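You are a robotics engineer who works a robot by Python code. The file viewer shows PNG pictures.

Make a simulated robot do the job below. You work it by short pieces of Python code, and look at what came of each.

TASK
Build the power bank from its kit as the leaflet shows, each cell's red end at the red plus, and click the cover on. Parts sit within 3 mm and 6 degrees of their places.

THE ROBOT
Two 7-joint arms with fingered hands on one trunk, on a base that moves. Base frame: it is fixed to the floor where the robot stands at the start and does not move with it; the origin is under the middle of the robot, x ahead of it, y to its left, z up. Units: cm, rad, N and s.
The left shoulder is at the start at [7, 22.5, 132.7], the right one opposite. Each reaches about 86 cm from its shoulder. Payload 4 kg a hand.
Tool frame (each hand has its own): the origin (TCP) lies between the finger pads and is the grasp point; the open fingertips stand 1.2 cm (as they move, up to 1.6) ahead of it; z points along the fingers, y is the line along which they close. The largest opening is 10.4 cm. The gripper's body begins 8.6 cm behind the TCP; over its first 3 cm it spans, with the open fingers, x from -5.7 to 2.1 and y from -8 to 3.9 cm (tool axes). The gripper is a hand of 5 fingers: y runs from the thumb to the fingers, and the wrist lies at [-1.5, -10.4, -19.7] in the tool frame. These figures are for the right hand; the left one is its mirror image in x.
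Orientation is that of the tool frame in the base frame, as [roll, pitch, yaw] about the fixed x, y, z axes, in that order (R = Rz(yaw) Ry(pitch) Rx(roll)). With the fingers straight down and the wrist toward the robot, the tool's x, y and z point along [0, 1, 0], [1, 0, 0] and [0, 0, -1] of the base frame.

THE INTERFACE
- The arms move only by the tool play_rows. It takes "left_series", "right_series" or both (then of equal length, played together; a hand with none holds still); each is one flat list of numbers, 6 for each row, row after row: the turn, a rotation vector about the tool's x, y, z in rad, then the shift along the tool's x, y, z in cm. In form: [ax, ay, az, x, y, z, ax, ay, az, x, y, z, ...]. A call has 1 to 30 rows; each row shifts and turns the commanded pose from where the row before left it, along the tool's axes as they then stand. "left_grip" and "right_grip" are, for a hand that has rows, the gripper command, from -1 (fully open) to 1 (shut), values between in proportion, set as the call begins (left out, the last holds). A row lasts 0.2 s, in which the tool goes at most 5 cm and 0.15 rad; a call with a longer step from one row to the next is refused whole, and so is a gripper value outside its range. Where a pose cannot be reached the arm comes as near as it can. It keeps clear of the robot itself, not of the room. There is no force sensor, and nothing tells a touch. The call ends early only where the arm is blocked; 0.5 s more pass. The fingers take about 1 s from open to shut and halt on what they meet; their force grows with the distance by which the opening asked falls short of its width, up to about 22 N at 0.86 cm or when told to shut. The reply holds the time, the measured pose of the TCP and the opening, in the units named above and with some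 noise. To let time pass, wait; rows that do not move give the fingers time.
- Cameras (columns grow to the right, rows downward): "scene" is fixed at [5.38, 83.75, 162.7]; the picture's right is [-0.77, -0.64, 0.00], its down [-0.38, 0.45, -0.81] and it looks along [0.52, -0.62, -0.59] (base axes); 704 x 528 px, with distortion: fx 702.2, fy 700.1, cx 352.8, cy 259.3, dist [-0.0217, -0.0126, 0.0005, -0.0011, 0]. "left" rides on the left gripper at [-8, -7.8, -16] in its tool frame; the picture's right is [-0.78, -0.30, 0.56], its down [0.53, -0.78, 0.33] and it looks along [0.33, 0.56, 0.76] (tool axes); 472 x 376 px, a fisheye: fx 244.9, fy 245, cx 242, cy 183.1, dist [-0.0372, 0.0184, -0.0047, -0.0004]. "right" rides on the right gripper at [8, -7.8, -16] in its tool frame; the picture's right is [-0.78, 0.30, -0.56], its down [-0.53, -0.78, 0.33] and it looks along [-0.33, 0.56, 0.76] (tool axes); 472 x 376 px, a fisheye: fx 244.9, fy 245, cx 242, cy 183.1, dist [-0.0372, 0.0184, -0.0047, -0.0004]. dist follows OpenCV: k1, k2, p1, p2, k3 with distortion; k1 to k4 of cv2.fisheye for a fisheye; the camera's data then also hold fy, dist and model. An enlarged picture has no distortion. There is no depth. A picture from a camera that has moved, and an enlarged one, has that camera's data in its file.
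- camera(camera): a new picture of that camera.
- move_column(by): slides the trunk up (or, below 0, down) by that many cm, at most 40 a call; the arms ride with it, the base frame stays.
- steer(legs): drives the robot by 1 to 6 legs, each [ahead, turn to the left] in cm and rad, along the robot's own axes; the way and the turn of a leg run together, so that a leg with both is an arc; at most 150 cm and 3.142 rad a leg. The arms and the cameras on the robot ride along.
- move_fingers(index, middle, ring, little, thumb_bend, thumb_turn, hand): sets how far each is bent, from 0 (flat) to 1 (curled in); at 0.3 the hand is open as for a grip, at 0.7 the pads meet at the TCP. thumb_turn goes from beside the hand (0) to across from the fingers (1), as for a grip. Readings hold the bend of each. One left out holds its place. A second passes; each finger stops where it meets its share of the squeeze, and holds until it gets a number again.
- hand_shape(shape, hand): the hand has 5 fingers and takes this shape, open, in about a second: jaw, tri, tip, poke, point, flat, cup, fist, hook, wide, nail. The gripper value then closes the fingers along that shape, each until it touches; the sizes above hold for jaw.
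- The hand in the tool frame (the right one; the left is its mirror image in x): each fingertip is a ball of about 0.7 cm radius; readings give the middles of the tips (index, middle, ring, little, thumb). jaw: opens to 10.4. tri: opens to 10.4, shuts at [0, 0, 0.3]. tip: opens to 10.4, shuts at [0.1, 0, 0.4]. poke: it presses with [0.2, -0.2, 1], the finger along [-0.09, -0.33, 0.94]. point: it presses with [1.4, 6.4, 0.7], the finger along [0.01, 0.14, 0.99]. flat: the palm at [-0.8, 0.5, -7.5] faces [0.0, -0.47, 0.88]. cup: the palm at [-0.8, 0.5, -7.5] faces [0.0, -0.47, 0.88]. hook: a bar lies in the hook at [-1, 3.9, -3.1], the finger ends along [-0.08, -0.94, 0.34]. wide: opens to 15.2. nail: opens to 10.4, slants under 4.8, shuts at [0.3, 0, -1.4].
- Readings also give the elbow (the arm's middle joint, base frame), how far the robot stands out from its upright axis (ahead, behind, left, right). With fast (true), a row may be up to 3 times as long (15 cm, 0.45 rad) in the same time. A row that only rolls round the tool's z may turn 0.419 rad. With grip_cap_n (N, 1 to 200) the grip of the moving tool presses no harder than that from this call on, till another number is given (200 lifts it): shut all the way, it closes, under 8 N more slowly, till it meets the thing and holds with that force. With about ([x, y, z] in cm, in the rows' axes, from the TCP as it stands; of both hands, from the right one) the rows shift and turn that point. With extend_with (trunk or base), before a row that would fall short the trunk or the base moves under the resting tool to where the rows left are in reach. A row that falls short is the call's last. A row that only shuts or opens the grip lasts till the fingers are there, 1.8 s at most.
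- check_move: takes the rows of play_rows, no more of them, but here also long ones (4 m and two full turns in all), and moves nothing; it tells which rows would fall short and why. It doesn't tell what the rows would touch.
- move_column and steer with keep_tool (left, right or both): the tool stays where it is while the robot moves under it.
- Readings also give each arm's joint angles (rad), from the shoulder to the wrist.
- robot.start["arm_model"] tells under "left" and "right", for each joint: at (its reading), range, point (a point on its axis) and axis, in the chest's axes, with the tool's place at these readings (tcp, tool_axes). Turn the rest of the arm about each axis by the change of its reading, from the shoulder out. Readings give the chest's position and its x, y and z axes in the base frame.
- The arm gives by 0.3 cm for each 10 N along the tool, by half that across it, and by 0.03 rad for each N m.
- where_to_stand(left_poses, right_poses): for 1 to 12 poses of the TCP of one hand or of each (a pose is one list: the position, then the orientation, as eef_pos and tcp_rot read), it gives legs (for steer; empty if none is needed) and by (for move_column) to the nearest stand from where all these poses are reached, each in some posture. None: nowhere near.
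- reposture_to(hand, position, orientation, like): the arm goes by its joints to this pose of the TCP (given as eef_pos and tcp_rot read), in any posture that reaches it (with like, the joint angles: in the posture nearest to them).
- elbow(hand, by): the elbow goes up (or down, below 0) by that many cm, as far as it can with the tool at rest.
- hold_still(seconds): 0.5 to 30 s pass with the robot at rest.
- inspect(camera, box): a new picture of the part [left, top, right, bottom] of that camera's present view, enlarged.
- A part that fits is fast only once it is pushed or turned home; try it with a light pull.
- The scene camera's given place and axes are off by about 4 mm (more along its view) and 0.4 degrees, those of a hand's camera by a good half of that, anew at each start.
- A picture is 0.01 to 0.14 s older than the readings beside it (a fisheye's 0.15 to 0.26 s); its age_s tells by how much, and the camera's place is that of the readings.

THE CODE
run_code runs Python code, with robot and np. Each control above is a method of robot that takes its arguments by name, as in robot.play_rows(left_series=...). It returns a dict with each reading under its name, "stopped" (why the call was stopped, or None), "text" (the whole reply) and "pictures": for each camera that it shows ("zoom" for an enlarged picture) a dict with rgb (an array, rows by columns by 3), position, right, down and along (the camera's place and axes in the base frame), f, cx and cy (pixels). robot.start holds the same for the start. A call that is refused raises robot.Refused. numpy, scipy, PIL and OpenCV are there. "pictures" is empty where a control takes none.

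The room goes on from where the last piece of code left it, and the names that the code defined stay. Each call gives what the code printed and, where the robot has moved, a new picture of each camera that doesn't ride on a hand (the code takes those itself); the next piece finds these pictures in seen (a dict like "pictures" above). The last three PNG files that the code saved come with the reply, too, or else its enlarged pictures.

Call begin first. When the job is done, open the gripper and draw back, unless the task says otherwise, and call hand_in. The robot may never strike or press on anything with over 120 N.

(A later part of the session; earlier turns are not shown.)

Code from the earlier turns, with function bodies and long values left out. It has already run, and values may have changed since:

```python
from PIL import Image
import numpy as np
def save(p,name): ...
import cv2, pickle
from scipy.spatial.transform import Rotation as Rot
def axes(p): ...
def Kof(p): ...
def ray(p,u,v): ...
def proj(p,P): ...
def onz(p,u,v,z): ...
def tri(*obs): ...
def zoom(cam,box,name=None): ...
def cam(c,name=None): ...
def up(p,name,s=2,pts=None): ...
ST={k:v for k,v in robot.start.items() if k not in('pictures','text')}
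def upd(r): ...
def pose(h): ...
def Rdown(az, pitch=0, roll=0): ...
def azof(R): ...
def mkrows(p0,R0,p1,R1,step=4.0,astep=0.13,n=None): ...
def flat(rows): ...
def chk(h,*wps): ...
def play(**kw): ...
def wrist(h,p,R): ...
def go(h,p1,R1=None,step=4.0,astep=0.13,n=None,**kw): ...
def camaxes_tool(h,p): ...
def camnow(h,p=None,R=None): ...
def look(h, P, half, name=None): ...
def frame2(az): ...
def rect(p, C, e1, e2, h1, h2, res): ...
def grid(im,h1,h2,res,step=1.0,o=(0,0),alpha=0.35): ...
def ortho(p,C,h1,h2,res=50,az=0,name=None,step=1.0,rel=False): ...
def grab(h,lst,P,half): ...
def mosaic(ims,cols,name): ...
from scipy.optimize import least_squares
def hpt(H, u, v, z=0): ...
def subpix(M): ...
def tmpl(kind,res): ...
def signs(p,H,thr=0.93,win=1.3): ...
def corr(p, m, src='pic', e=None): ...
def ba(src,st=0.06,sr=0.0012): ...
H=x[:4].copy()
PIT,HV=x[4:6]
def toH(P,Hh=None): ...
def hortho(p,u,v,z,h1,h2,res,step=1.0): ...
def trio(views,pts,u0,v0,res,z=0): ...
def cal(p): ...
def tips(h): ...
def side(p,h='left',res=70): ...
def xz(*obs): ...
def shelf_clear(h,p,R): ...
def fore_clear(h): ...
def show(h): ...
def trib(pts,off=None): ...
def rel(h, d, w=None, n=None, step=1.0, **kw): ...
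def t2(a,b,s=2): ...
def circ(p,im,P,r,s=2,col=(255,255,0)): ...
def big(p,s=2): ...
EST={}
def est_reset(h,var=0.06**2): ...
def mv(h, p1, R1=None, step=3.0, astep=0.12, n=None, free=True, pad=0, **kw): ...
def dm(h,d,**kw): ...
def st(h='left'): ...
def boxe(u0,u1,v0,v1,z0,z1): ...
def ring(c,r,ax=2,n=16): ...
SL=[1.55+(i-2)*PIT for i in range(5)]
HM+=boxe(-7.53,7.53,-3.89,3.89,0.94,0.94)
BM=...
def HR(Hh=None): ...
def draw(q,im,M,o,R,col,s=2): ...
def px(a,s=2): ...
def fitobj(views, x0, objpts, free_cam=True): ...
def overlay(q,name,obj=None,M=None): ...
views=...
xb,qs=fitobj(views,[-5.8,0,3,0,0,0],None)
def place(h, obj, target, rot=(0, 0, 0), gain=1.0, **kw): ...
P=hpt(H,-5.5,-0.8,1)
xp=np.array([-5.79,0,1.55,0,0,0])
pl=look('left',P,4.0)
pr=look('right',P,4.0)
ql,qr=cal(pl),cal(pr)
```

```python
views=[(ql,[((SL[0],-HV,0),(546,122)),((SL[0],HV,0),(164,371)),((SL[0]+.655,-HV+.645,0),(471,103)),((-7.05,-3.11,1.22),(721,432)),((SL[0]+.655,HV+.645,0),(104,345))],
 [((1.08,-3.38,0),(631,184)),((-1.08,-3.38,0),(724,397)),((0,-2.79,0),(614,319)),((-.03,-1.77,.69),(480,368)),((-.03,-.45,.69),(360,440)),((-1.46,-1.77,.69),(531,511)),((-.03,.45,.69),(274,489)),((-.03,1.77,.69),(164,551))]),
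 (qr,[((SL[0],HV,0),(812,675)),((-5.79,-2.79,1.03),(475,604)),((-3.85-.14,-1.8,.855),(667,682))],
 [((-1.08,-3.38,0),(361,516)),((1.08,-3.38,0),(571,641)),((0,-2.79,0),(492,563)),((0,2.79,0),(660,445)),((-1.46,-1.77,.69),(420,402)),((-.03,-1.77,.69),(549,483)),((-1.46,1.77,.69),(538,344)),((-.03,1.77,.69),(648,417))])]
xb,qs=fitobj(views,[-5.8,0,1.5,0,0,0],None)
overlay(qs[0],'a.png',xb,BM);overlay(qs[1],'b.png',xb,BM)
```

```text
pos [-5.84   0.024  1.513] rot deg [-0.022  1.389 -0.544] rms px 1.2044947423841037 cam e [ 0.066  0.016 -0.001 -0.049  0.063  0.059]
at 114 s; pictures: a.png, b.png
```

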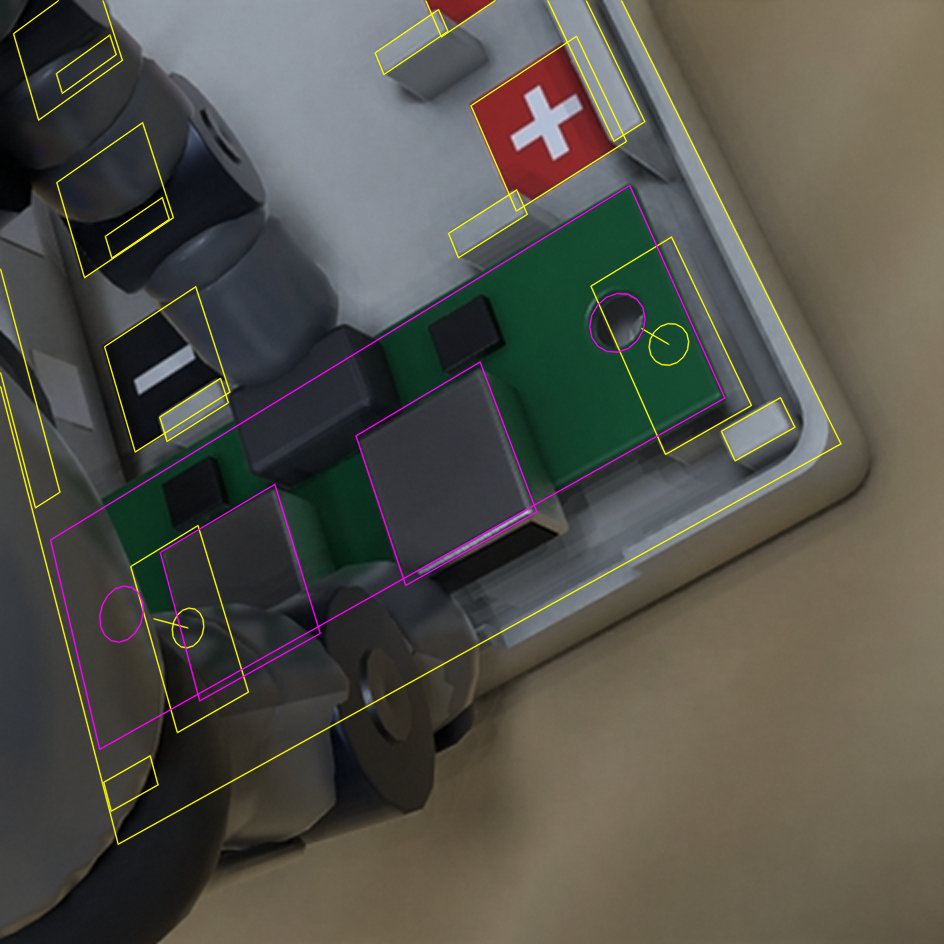

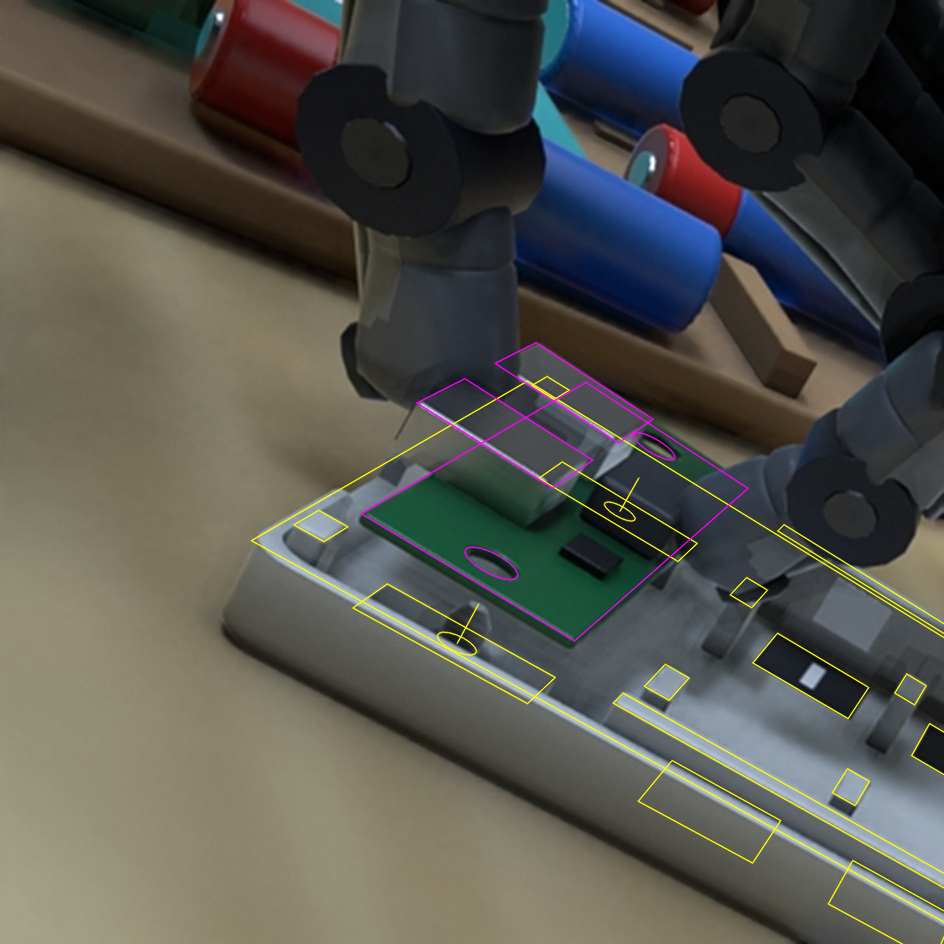

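```python
def settle(t=0.6): upd(robot.hold_still(seconds=t))
def both(P,half,names=('a.png','b.png')):
    global pl,pr,ql,qr
    settle(); pl=look('left',P,half); pr=look('right',P,half); ql,qr=cal(pl),cal(pr)
    if names: up(pl,names[0]);up(pr,names[1])
xb2=xb.copy(); xb2[4]=0
place('left',xb2,[-5.80,0,1.4],gain=0.8,step=0.3); st()
dm('left',[0,0,-0.4],step=0.1,free=False); st()
both(P,4.0)
```

```text
est [49.494  4.679 82.624] az -31.03 res [-0.051 -0.028  0.039] rot [3.13, -0.01, 1.029] w 1.99 idx [-0.06  1.74  0.34] th [-0.03 -1.65  0.34]
est [49.494  4.679 82.224] az -31.03 res [-0.014  0.091  0.016] rot [3.13, -0.01, 1.029] w 2.01 idx [-0.06  1.74  0.34] th [-0.03 -1.65  0.34]
at 116 s; pictures: scene, a.png, b.png
```

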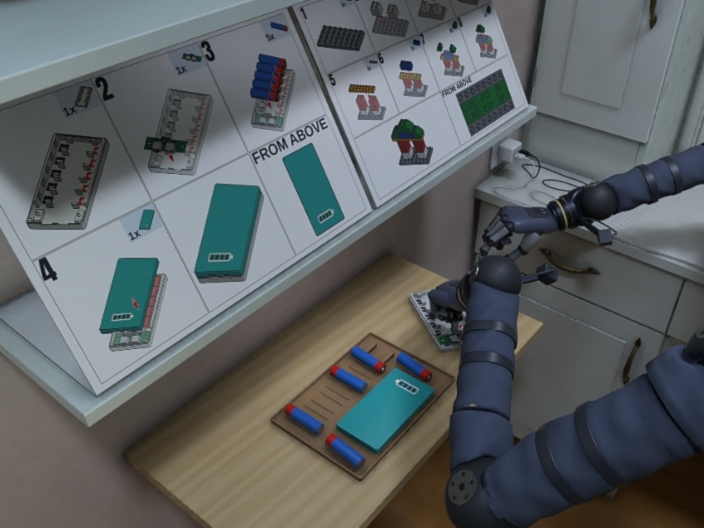

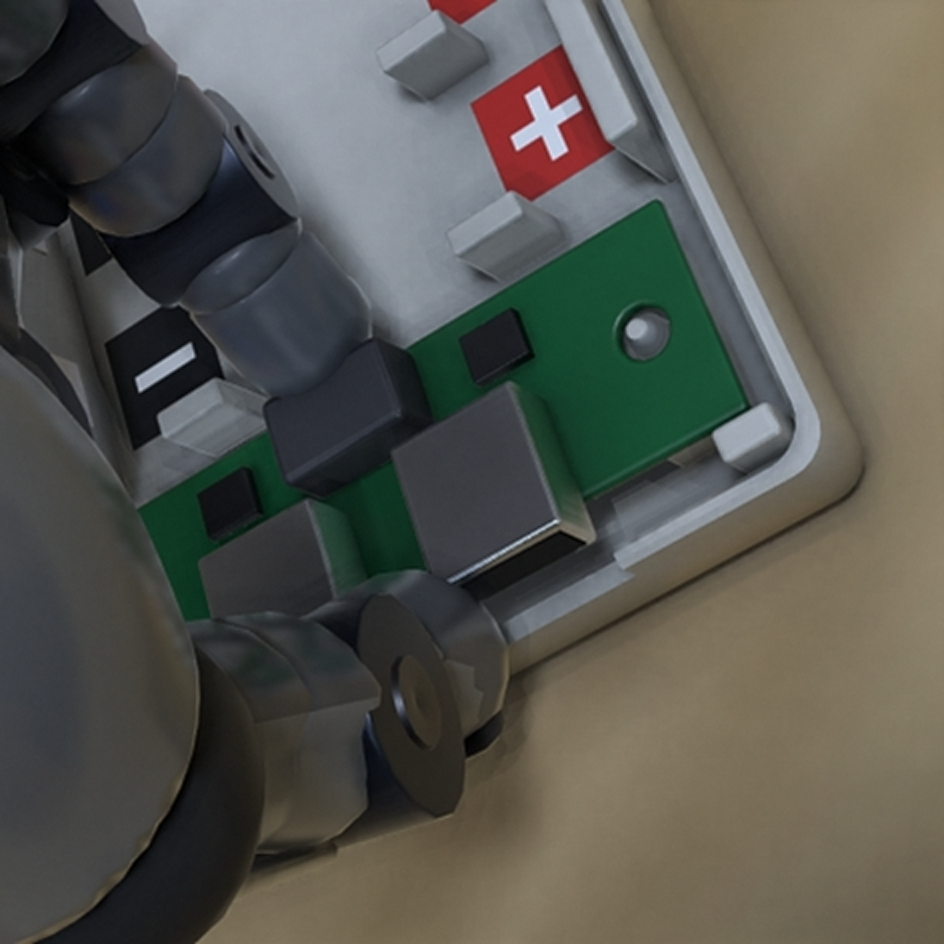

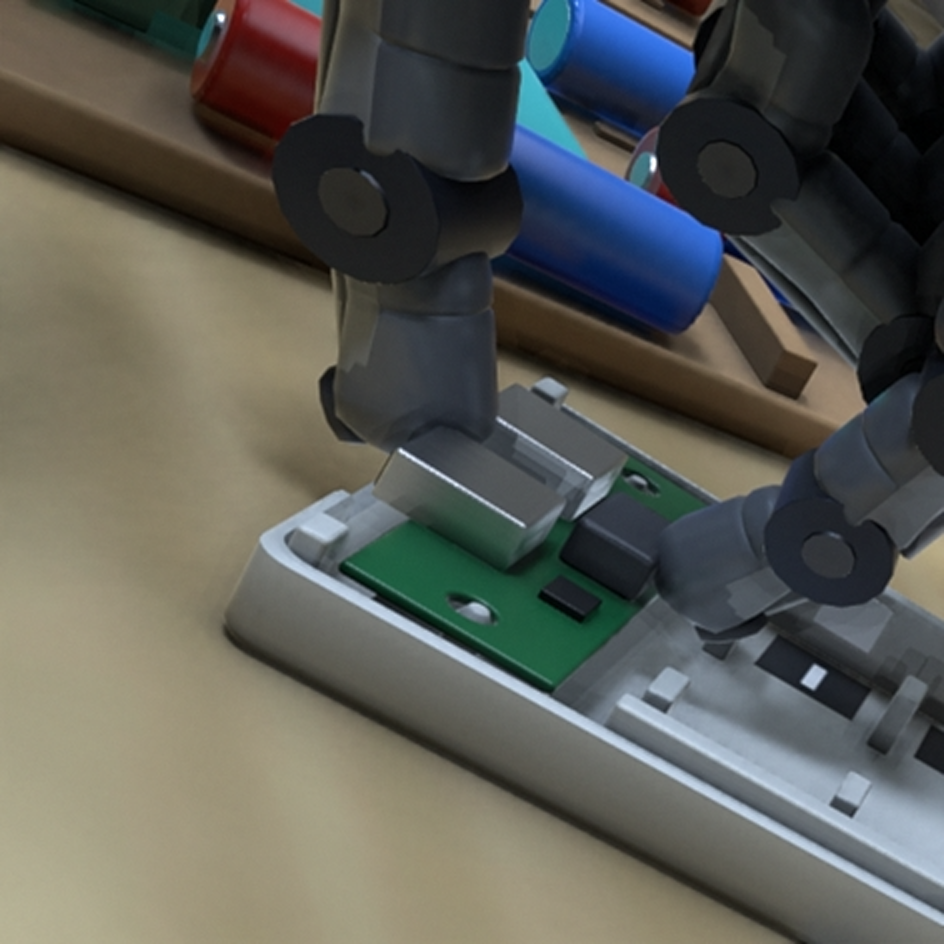

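```python
for i in range(3):
    dm('left',[0,0,-0.11],step=0.1,free=False,pad=1); st()
both(P,4.0)
```

```text
est [49.494  4.679 82.114] az -31.03 res [-0.104  0.081  0.006] rot [3.13, -0.01, 1.029] w 2.02 idx [-0.06  1.74  0.34] th [-0.03 -1.65  0.34]
est [49.494  4.679 82.004] az -31.03 res [-0.104  0.081  0.106] rot [3.13, -0.01, 1.029] w 2.02 idx [-0.06  1.74  0.34] th [-0.03 -1.65  0.34]
est [49.494  4.679 81.894] az -31.03 res [-0.104  0.071  0.206] rot [3.13, -0.01, 1.029] w 2.02 idx [-0.06  1.74  0.34] th [-0.03 -1.65  0.34]
at 119 s; pictures: scene, a.png, b.png
```

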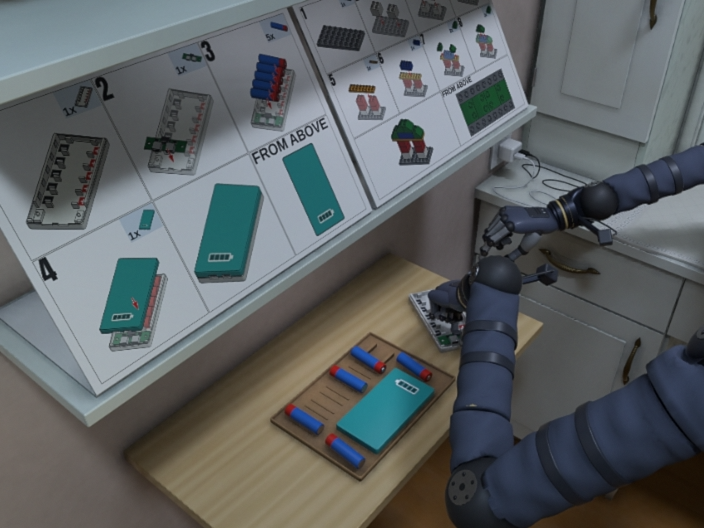

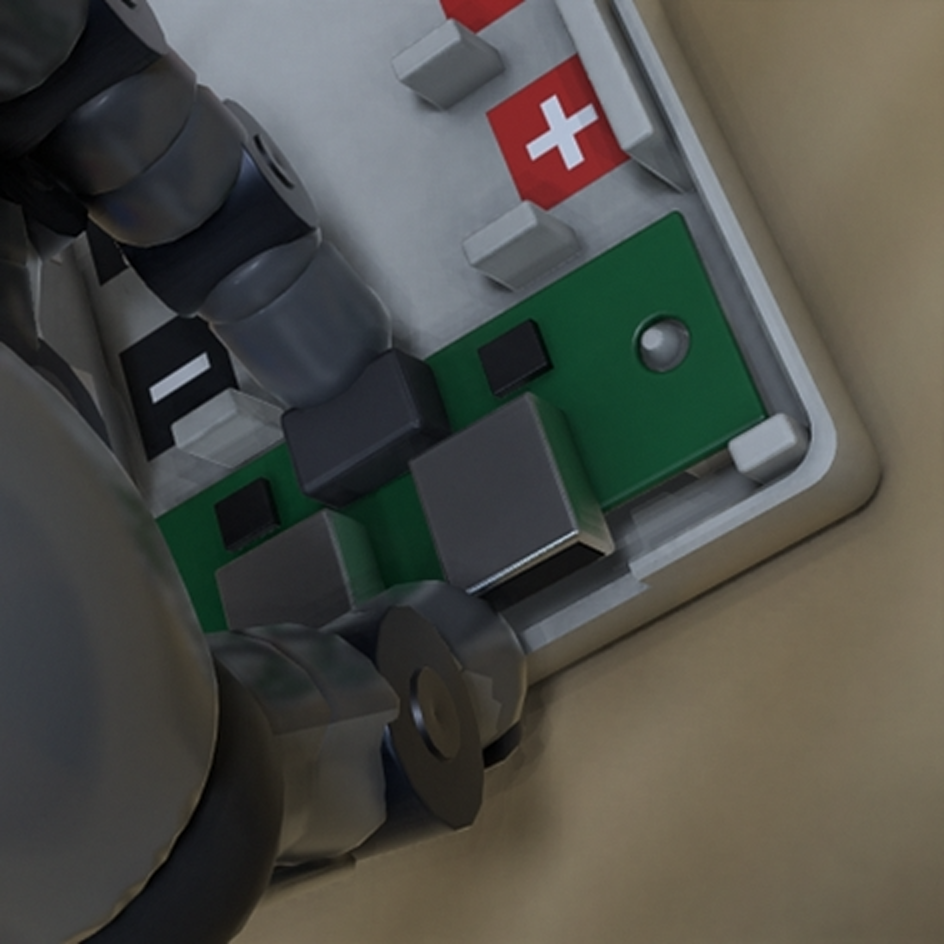

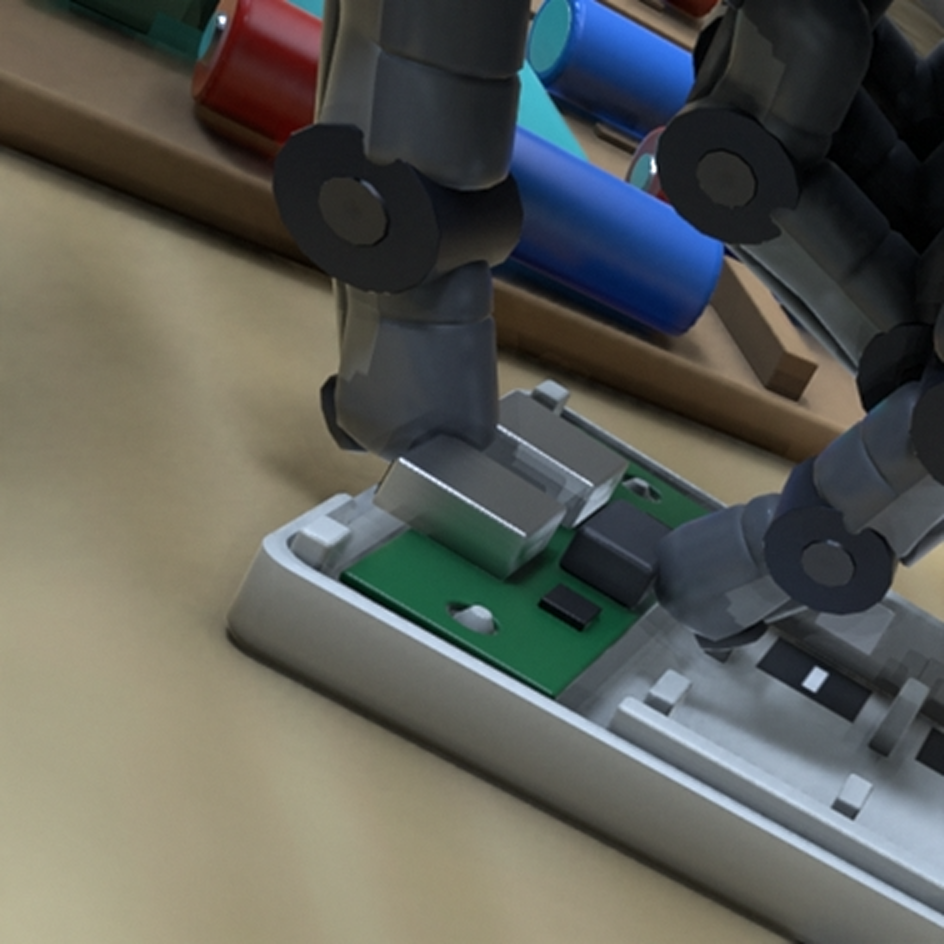

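```python
dm('left',[0,0,0.17],step=0.2,free=False); st()
r=play(left_series=[0]*12,left_grip=0.4); st()
dm('left',[0,0,2.6],step=0.7); st()
both(P,4.5)
```

```text
est [49.494  4.679 82.064] az -31.03 res [-0.044  0.051  0.126] rot [3.13, -0.01, 1.027] w 2.02 idx [-0.06  1.74  0.34] th [-0.03 -1.65  0.34]
est [49.494  4.679 82.064] az -31.03 res [-0.044  0.051  0.126] rot [3.13, -0.01, 1.029] w 3.06 idx [0.02 2.31 0.35] th [ 0.04 -2.26  0.33]
est [49.443  4.708 84.637] az -31.10 res [-0.144  0.081 -0.074] rot [3.13, -0.01, 1.027] w 3.07 idx [0.02 2.31 0.35] th [ 0.04 -2.26  0.33]
at 123 s; pictures: scene, a.png, b.png
```

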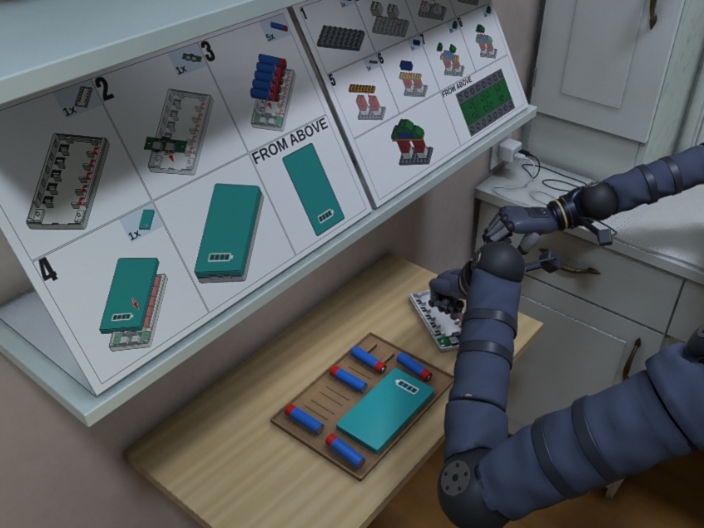

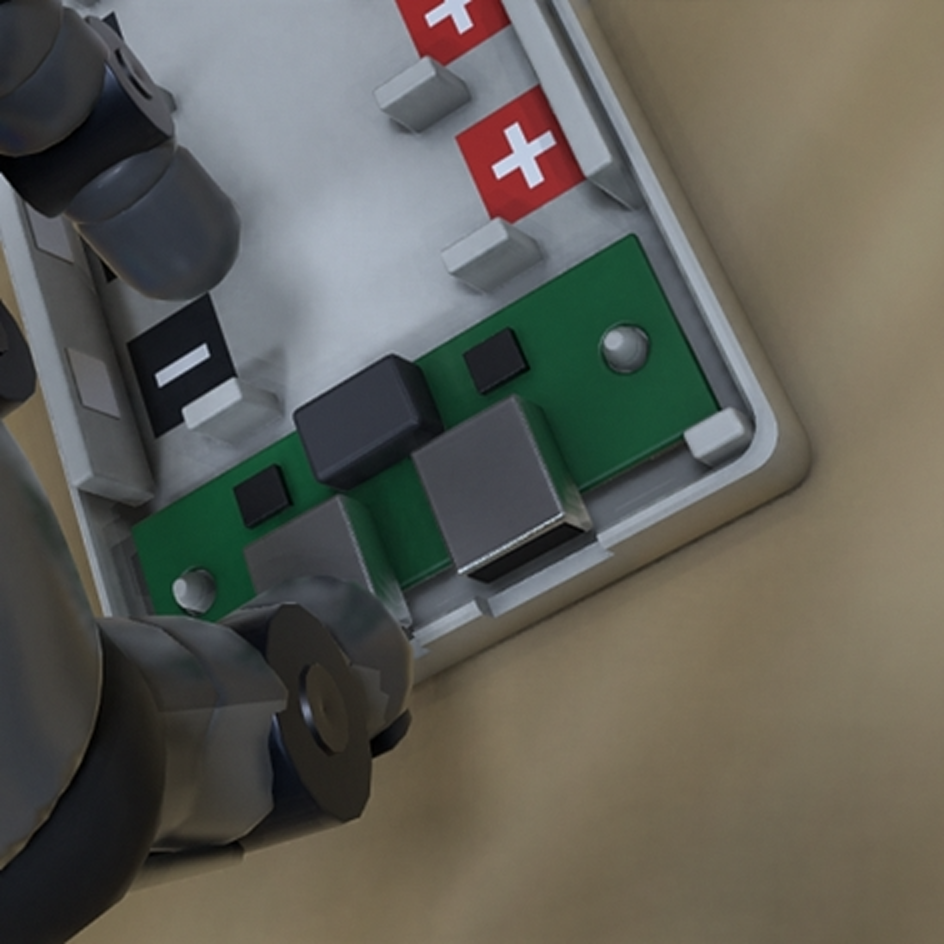

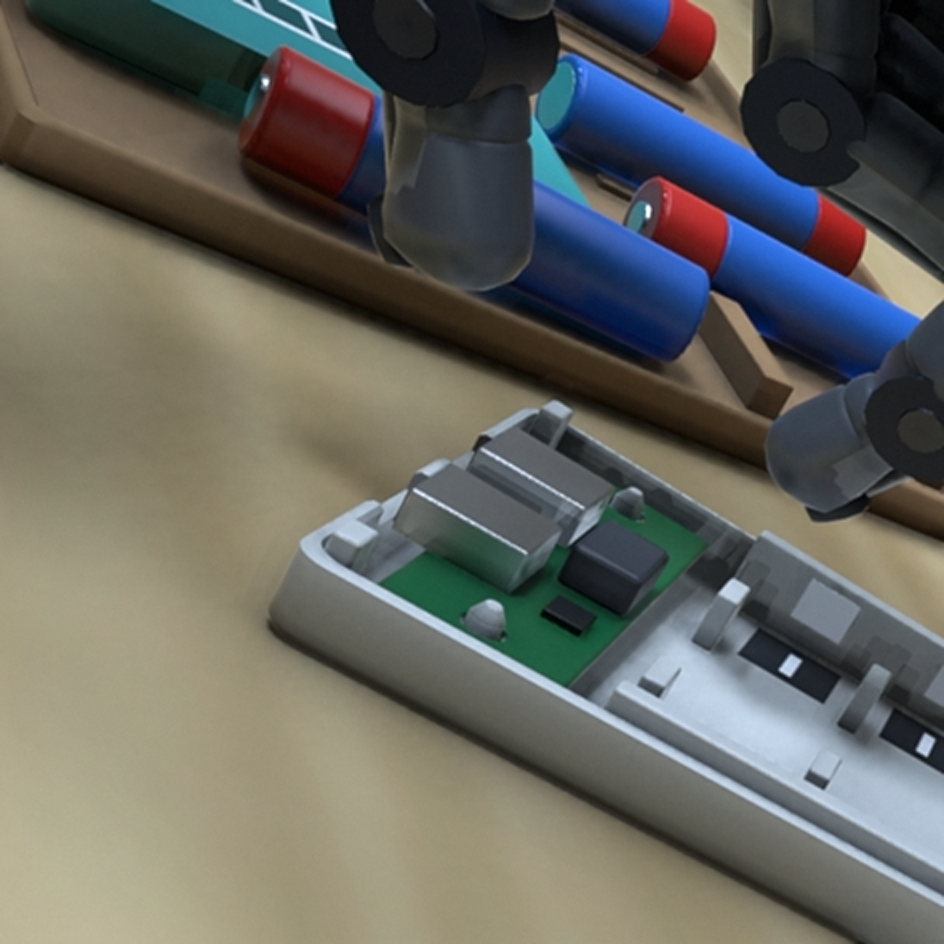

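```python
views=[(ql,[((SL[0],-HV,0),(523,156)),((SL[0],HV,0),(182,365)),((SL[0]+.655,-HV+.645,0),(456,137)),((-7.05,-3.11,1.22),(684,433)),((-5.79,-2.79,1.03),(613,339)),((-5.79,2.79,1.03),(181,584))],
 [((1.08,-3.38,0),(635,234)),((-.03,-1.77,.69),(514,394)),((-.03,-.45,.69),(412,455)),((-1.46,-1.77,.69),(560,515)),((-1.46,-.45,.69),(459,572)),((-.03,.45,.69),(340,494)),((-.03,1.77,.69),(244,548)),((1.08,3.38,0),(134,524))]),
 (qr,[((SL[0],HV,0),(790,664)),((SL[1],HV,0),(925,745)),((-5.79,-2.79,1.03),(494,602)),((-5.79,2.79,1.03),(634,490))],
 [((1.08,3.38,0),(707,542)),((-1.46,-1.77,.69),(412,488)),((-.03,-1.77,.69),(526,556)),((-1.46,1.77,.69),(516,429)),((-.03,1.77,.69),(612,486))])]
xb,qs=fitobj(views,[-5.8,0,0.7,0,0,0],None)
overlay(qs[1],'b.png',xb,BM)
```

```text
pos [-5.814  0.02   0.619] rot deg [-0.33  -1.537 -0.083] rms px 1.330768103214882 cam e [ 0.017 -0.071  0.094 -0.064  0.068  0.042]
at 123 s; pictures: b.png
```

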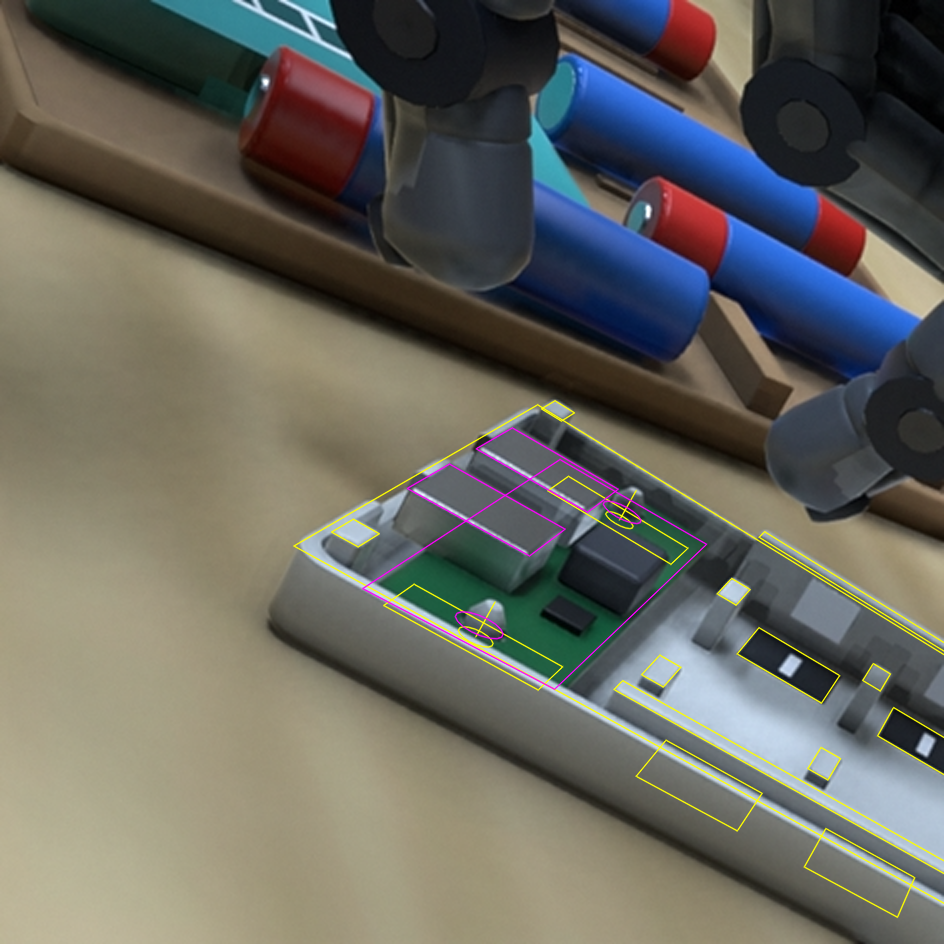

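```python
r=upd(robot.hand_shape(shape='poke',hand='left')); print(r['left_fingertips'],r['left_bend'])
settle()
p=cal(look('right',pose('left')[0]+[0,0,1.5],6)); Image.fromarray(side(p)).save('a.png')
r=play(left_series=[0]*6,left_grip=1,grip_cap_n=200); print(r['left_fingertips'],r['left_bend'])
settle()
p=cal(look('right',pose('left')[0]+[0,0,1.5],6)); Image.fromarray(side(p)).save('b.png')
```

```text
[[-0.14, 0.28, 0.35], [0.89, -0.29, -4.23], [2.51, -0.76, -4.93], [3.8, -0.89, -5.53], [-1.11, 0.12, -3.79]] [0.71, 0.9, 0.91, 0.92, 1.0, 0.94]
[[-0.22, 0.0, 0.35], [0.92, -0.43, -4.68], [2.48, -0.73, -5.48], [3.72, -0.89, -6.17], [-0.62, -0.34, -4.08]] [0.71, 0.93, 0.95, 0.96, 1.0, 1.0]
at 126 s; pictures: scene, a.png, b.png
```

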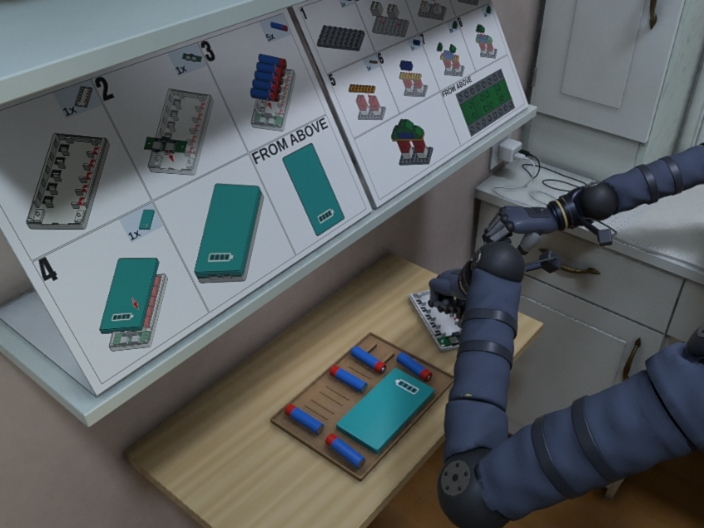

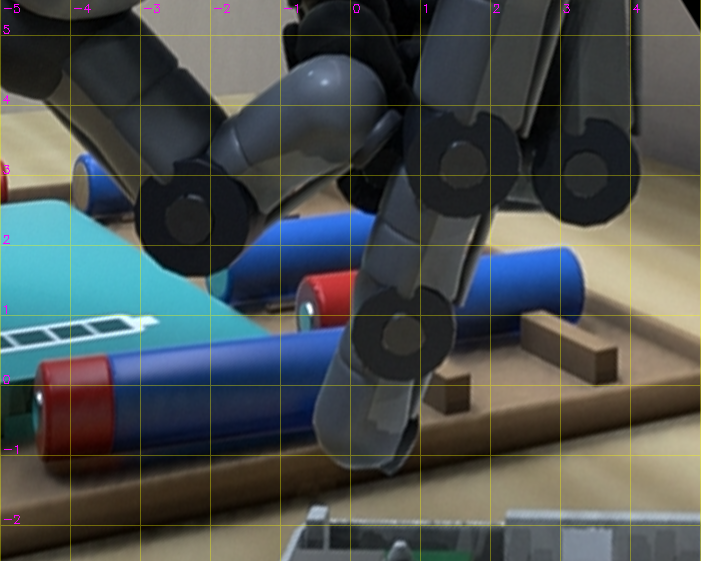

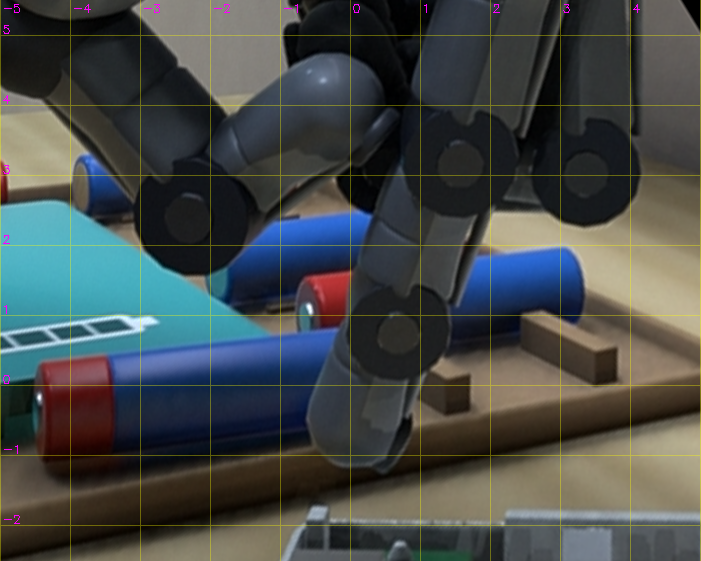

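```python
def press(u,v,zs,depth=0.5,R=None,h='left',above=1.5,pic=None,half=4.5,tipz=0.77):
    # zs: height of the surface in the housing frame
    R=Rdown(H[2]) if R is None else R
    f=np.array(ST[h+'_fingertips'][0]); off=R@f+np.array([0,0,-tipz])
    C=hpt(H,u,v,zs)-off
    mv(h,C+[0,0,above],R,step=1.5,pad=1); mv(h,C+[0,0,0.4],R,step=0.6,pad=1)
    for d in list(np.arange(0.0,depth-0.01,0.25))+[depth]:
        r=mv(h,C-[0,0,d],R,step=0.15,free=False,pad=1)
        print('  d %.2f'%d,'res',toH(pose(h)[0])-toH(C-[0,0,d]),'idx',ST[h+'_fingertips'][0])
        if r.get('stopped'): break
    if pic: both(hpt(H,u,v,zs),half,pic)
    else: settle(0.5)
    mv(h,C+[0,0,above],R,step=0.6,pad=1)
press(-5.05,-2.38,0.63,0.55,pic=('a.png','b.png'))
```

```text
d 0.00 res [-0.045 -0.029  0.027] idx [-0.22, 0.0, 0.35]
  d 0.25 res [-0.066  0.005  0.187] idx [-0.22, 0.0, 0.35]
  d 0.50 res [ 0.066 -0.054  0.377] idx [-0.22, 0.0, 0.35]
  d 0.55 res [ 0.088 -0.052  0.427] idx [-0.22, 0.0, 0.35]
at 133 s; pictures: scene, a.png, b.png
```

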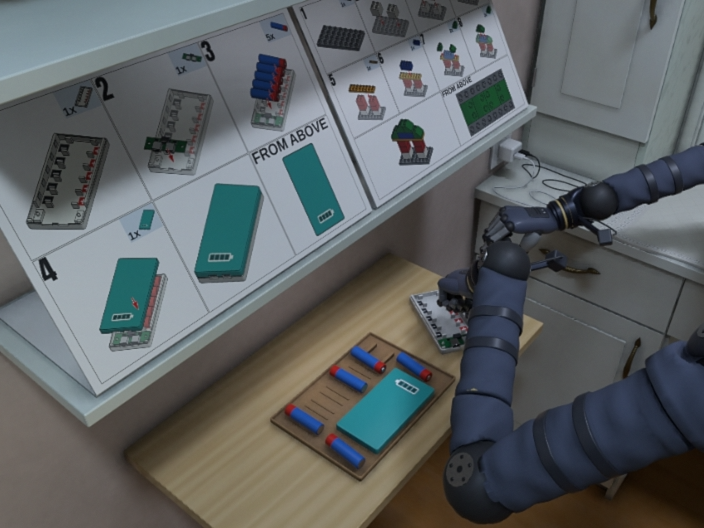

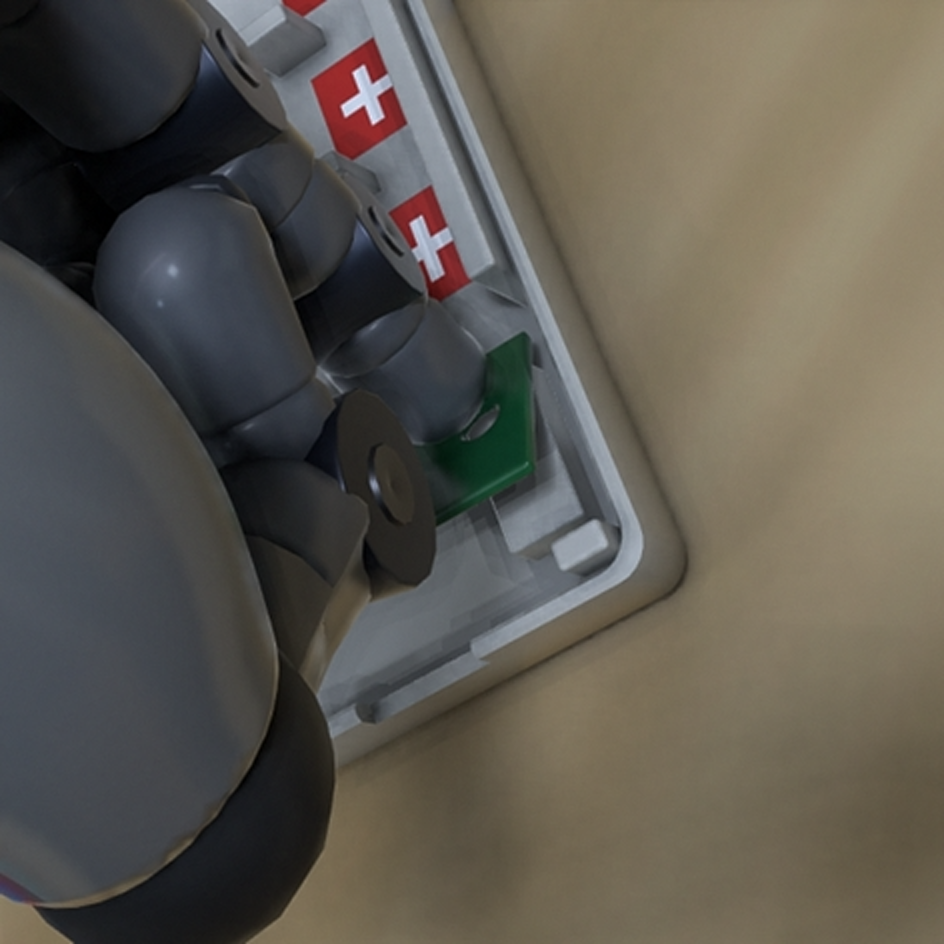

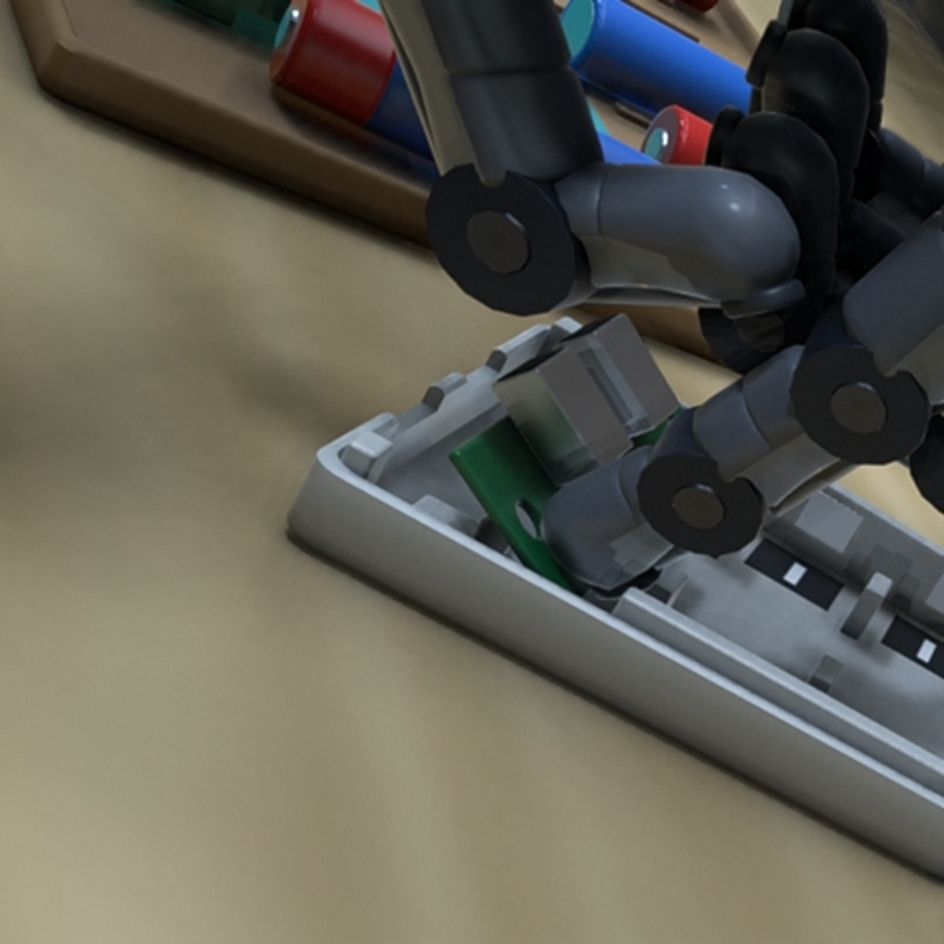

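```python
dm('left',[0,0,1.8],step=0.8)
mv('left',hpt(H,-5,3.0,4.6),step=1.5)
both(hpt(H,-5.3,0,0.8),4.8)
```

```text
at 136 s; pictures: scene, a.png, b.png
```

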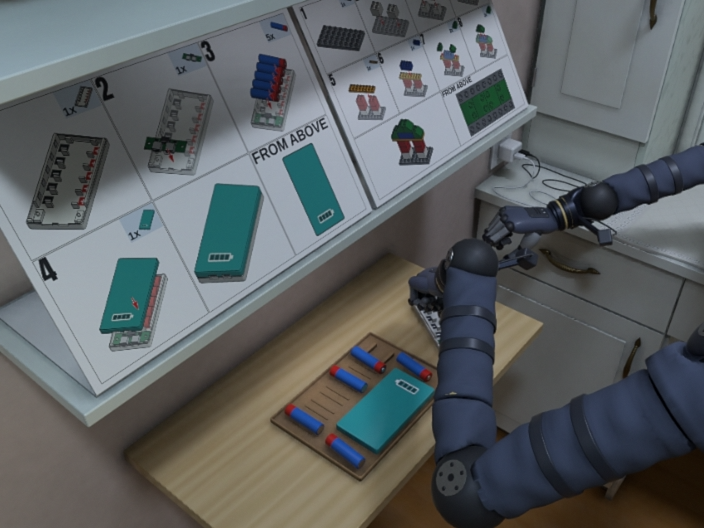

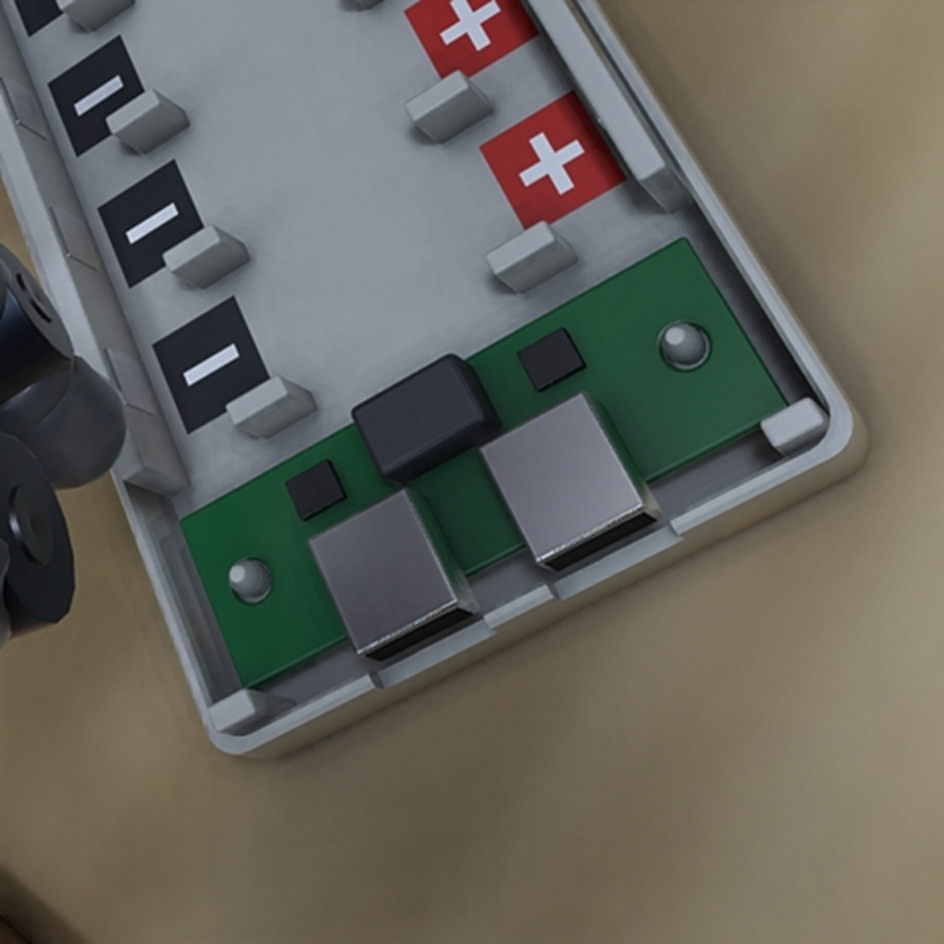

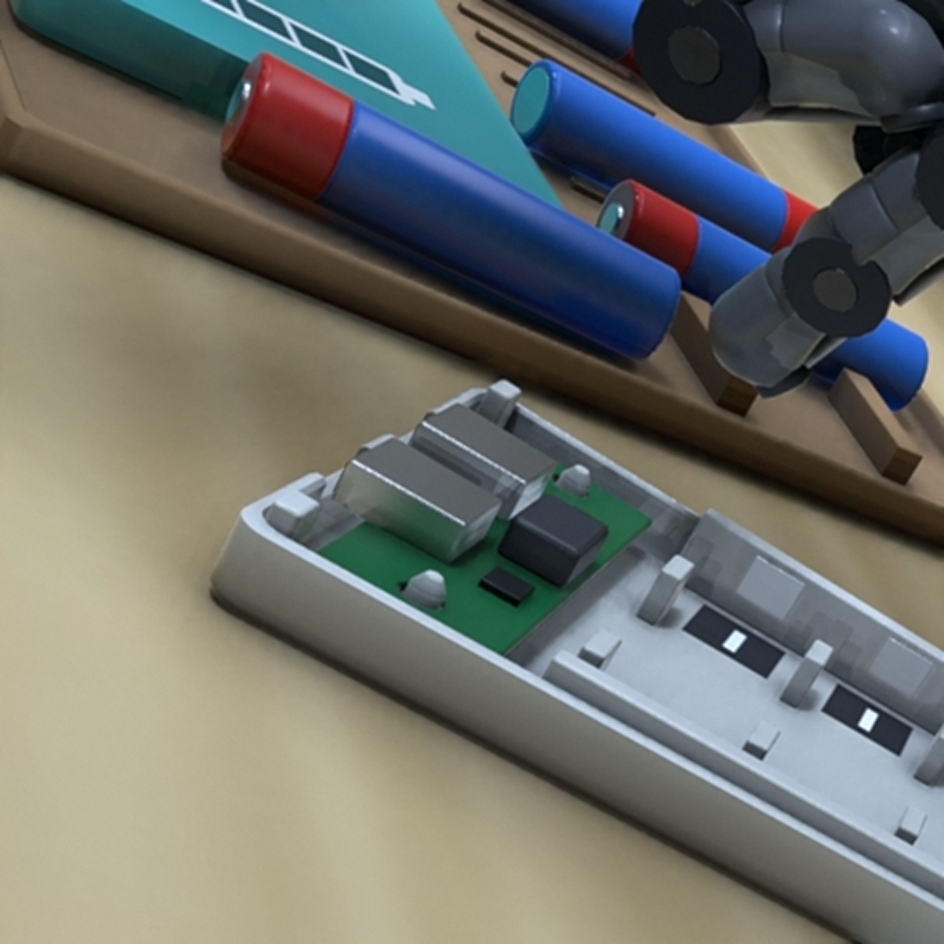

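```python
SU=SL
def relocal(qs,thr=0.9):
    obs=[(q,signs(q,H,thr)) for q in qs]
    print([len(s) for q,s in obs])
    def f(x):
        Hh=np.array([x[0],x[1],x[2],H[3]]);r=[]
        for k,(q,sg) in enumerate(obs):
            e=x[3+6*k:9+6*k]; qq=corr(q,np.zeros(6),'pic',e)
            for i,kind,uv,s in sg:
                X=hpt(Hh,SL[i],-kind*HV); o,d=ray(qq,*uv); w=X-o; w=w-d*(w@d); r+=list(w/0.012)
            r+=list(e[:3]/0.06)+list(e[3:]/0.0012)
        return np.array(r)
    s=least_squares(f,np.concatenate([H[:3],np.zeros(6*len(obs))]),loss='soft_l1',x_scale='jac')
    print('H new',s.x[:3],'old',H[:3],'cost',s.cost); return np.array([*s.x[:3],H[3]])
qs=[cal(look('left',hpt(H,1,0,0),7)),cal(look('right',hpt(H,1,0,0),7))]
mv('left',hpt(H,-1,6.0,4.6),step=2); settle(); qs.append(cal(look('left',hpt(H,1,0,0),7)))
H=relocal(qs)
overlay(qs[2],'a.png',np.array([-5.79,0,.63,0,0,0]),BM)
```

```text
[9, 5, 10]
H new [ 54.098   1.732 -32.434] old [ 54.51    1.542 -32.049] cost 4.239249984149948
at 137 s; pictures: scene, a.png
```

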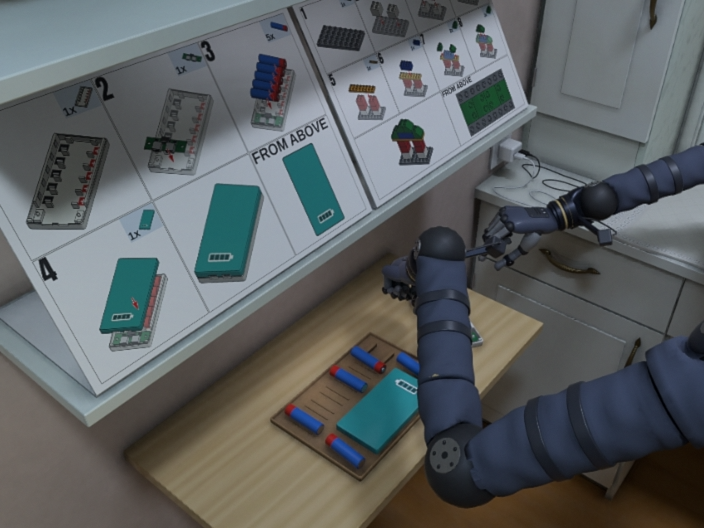

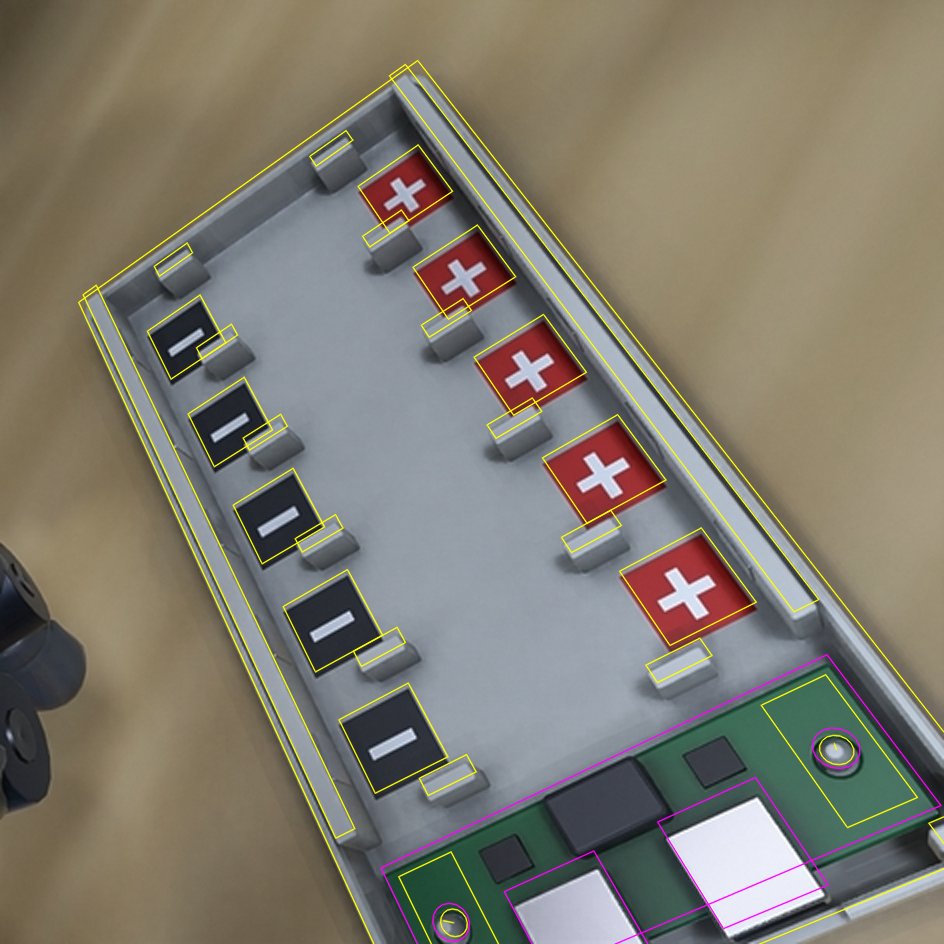

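```python
mv('left',hpt(H,-6.3,0,4.8),Rdown(H[2]),step=2)
press(-6.35,-1.25,1.3,0.55,pic=('a.png','b.png'))
```

```text
d 0.00 res [0.014 0.117 0.047] idx [-0.22, 0.0, 0.35]
  d 0.25 res [ 0.024 -0.03   0.197] idx [-0.22, 0.0, 0.35]
  d 0.50 res [0.112 0.037 0.487] idx [-0.2, -0.08, 0.3]
  d 0.55 res [0.162 0.033 0.577] idx [-0.2, -0.08, 0.3]
at 145 s; pictures: scene, a.png, b.png
```

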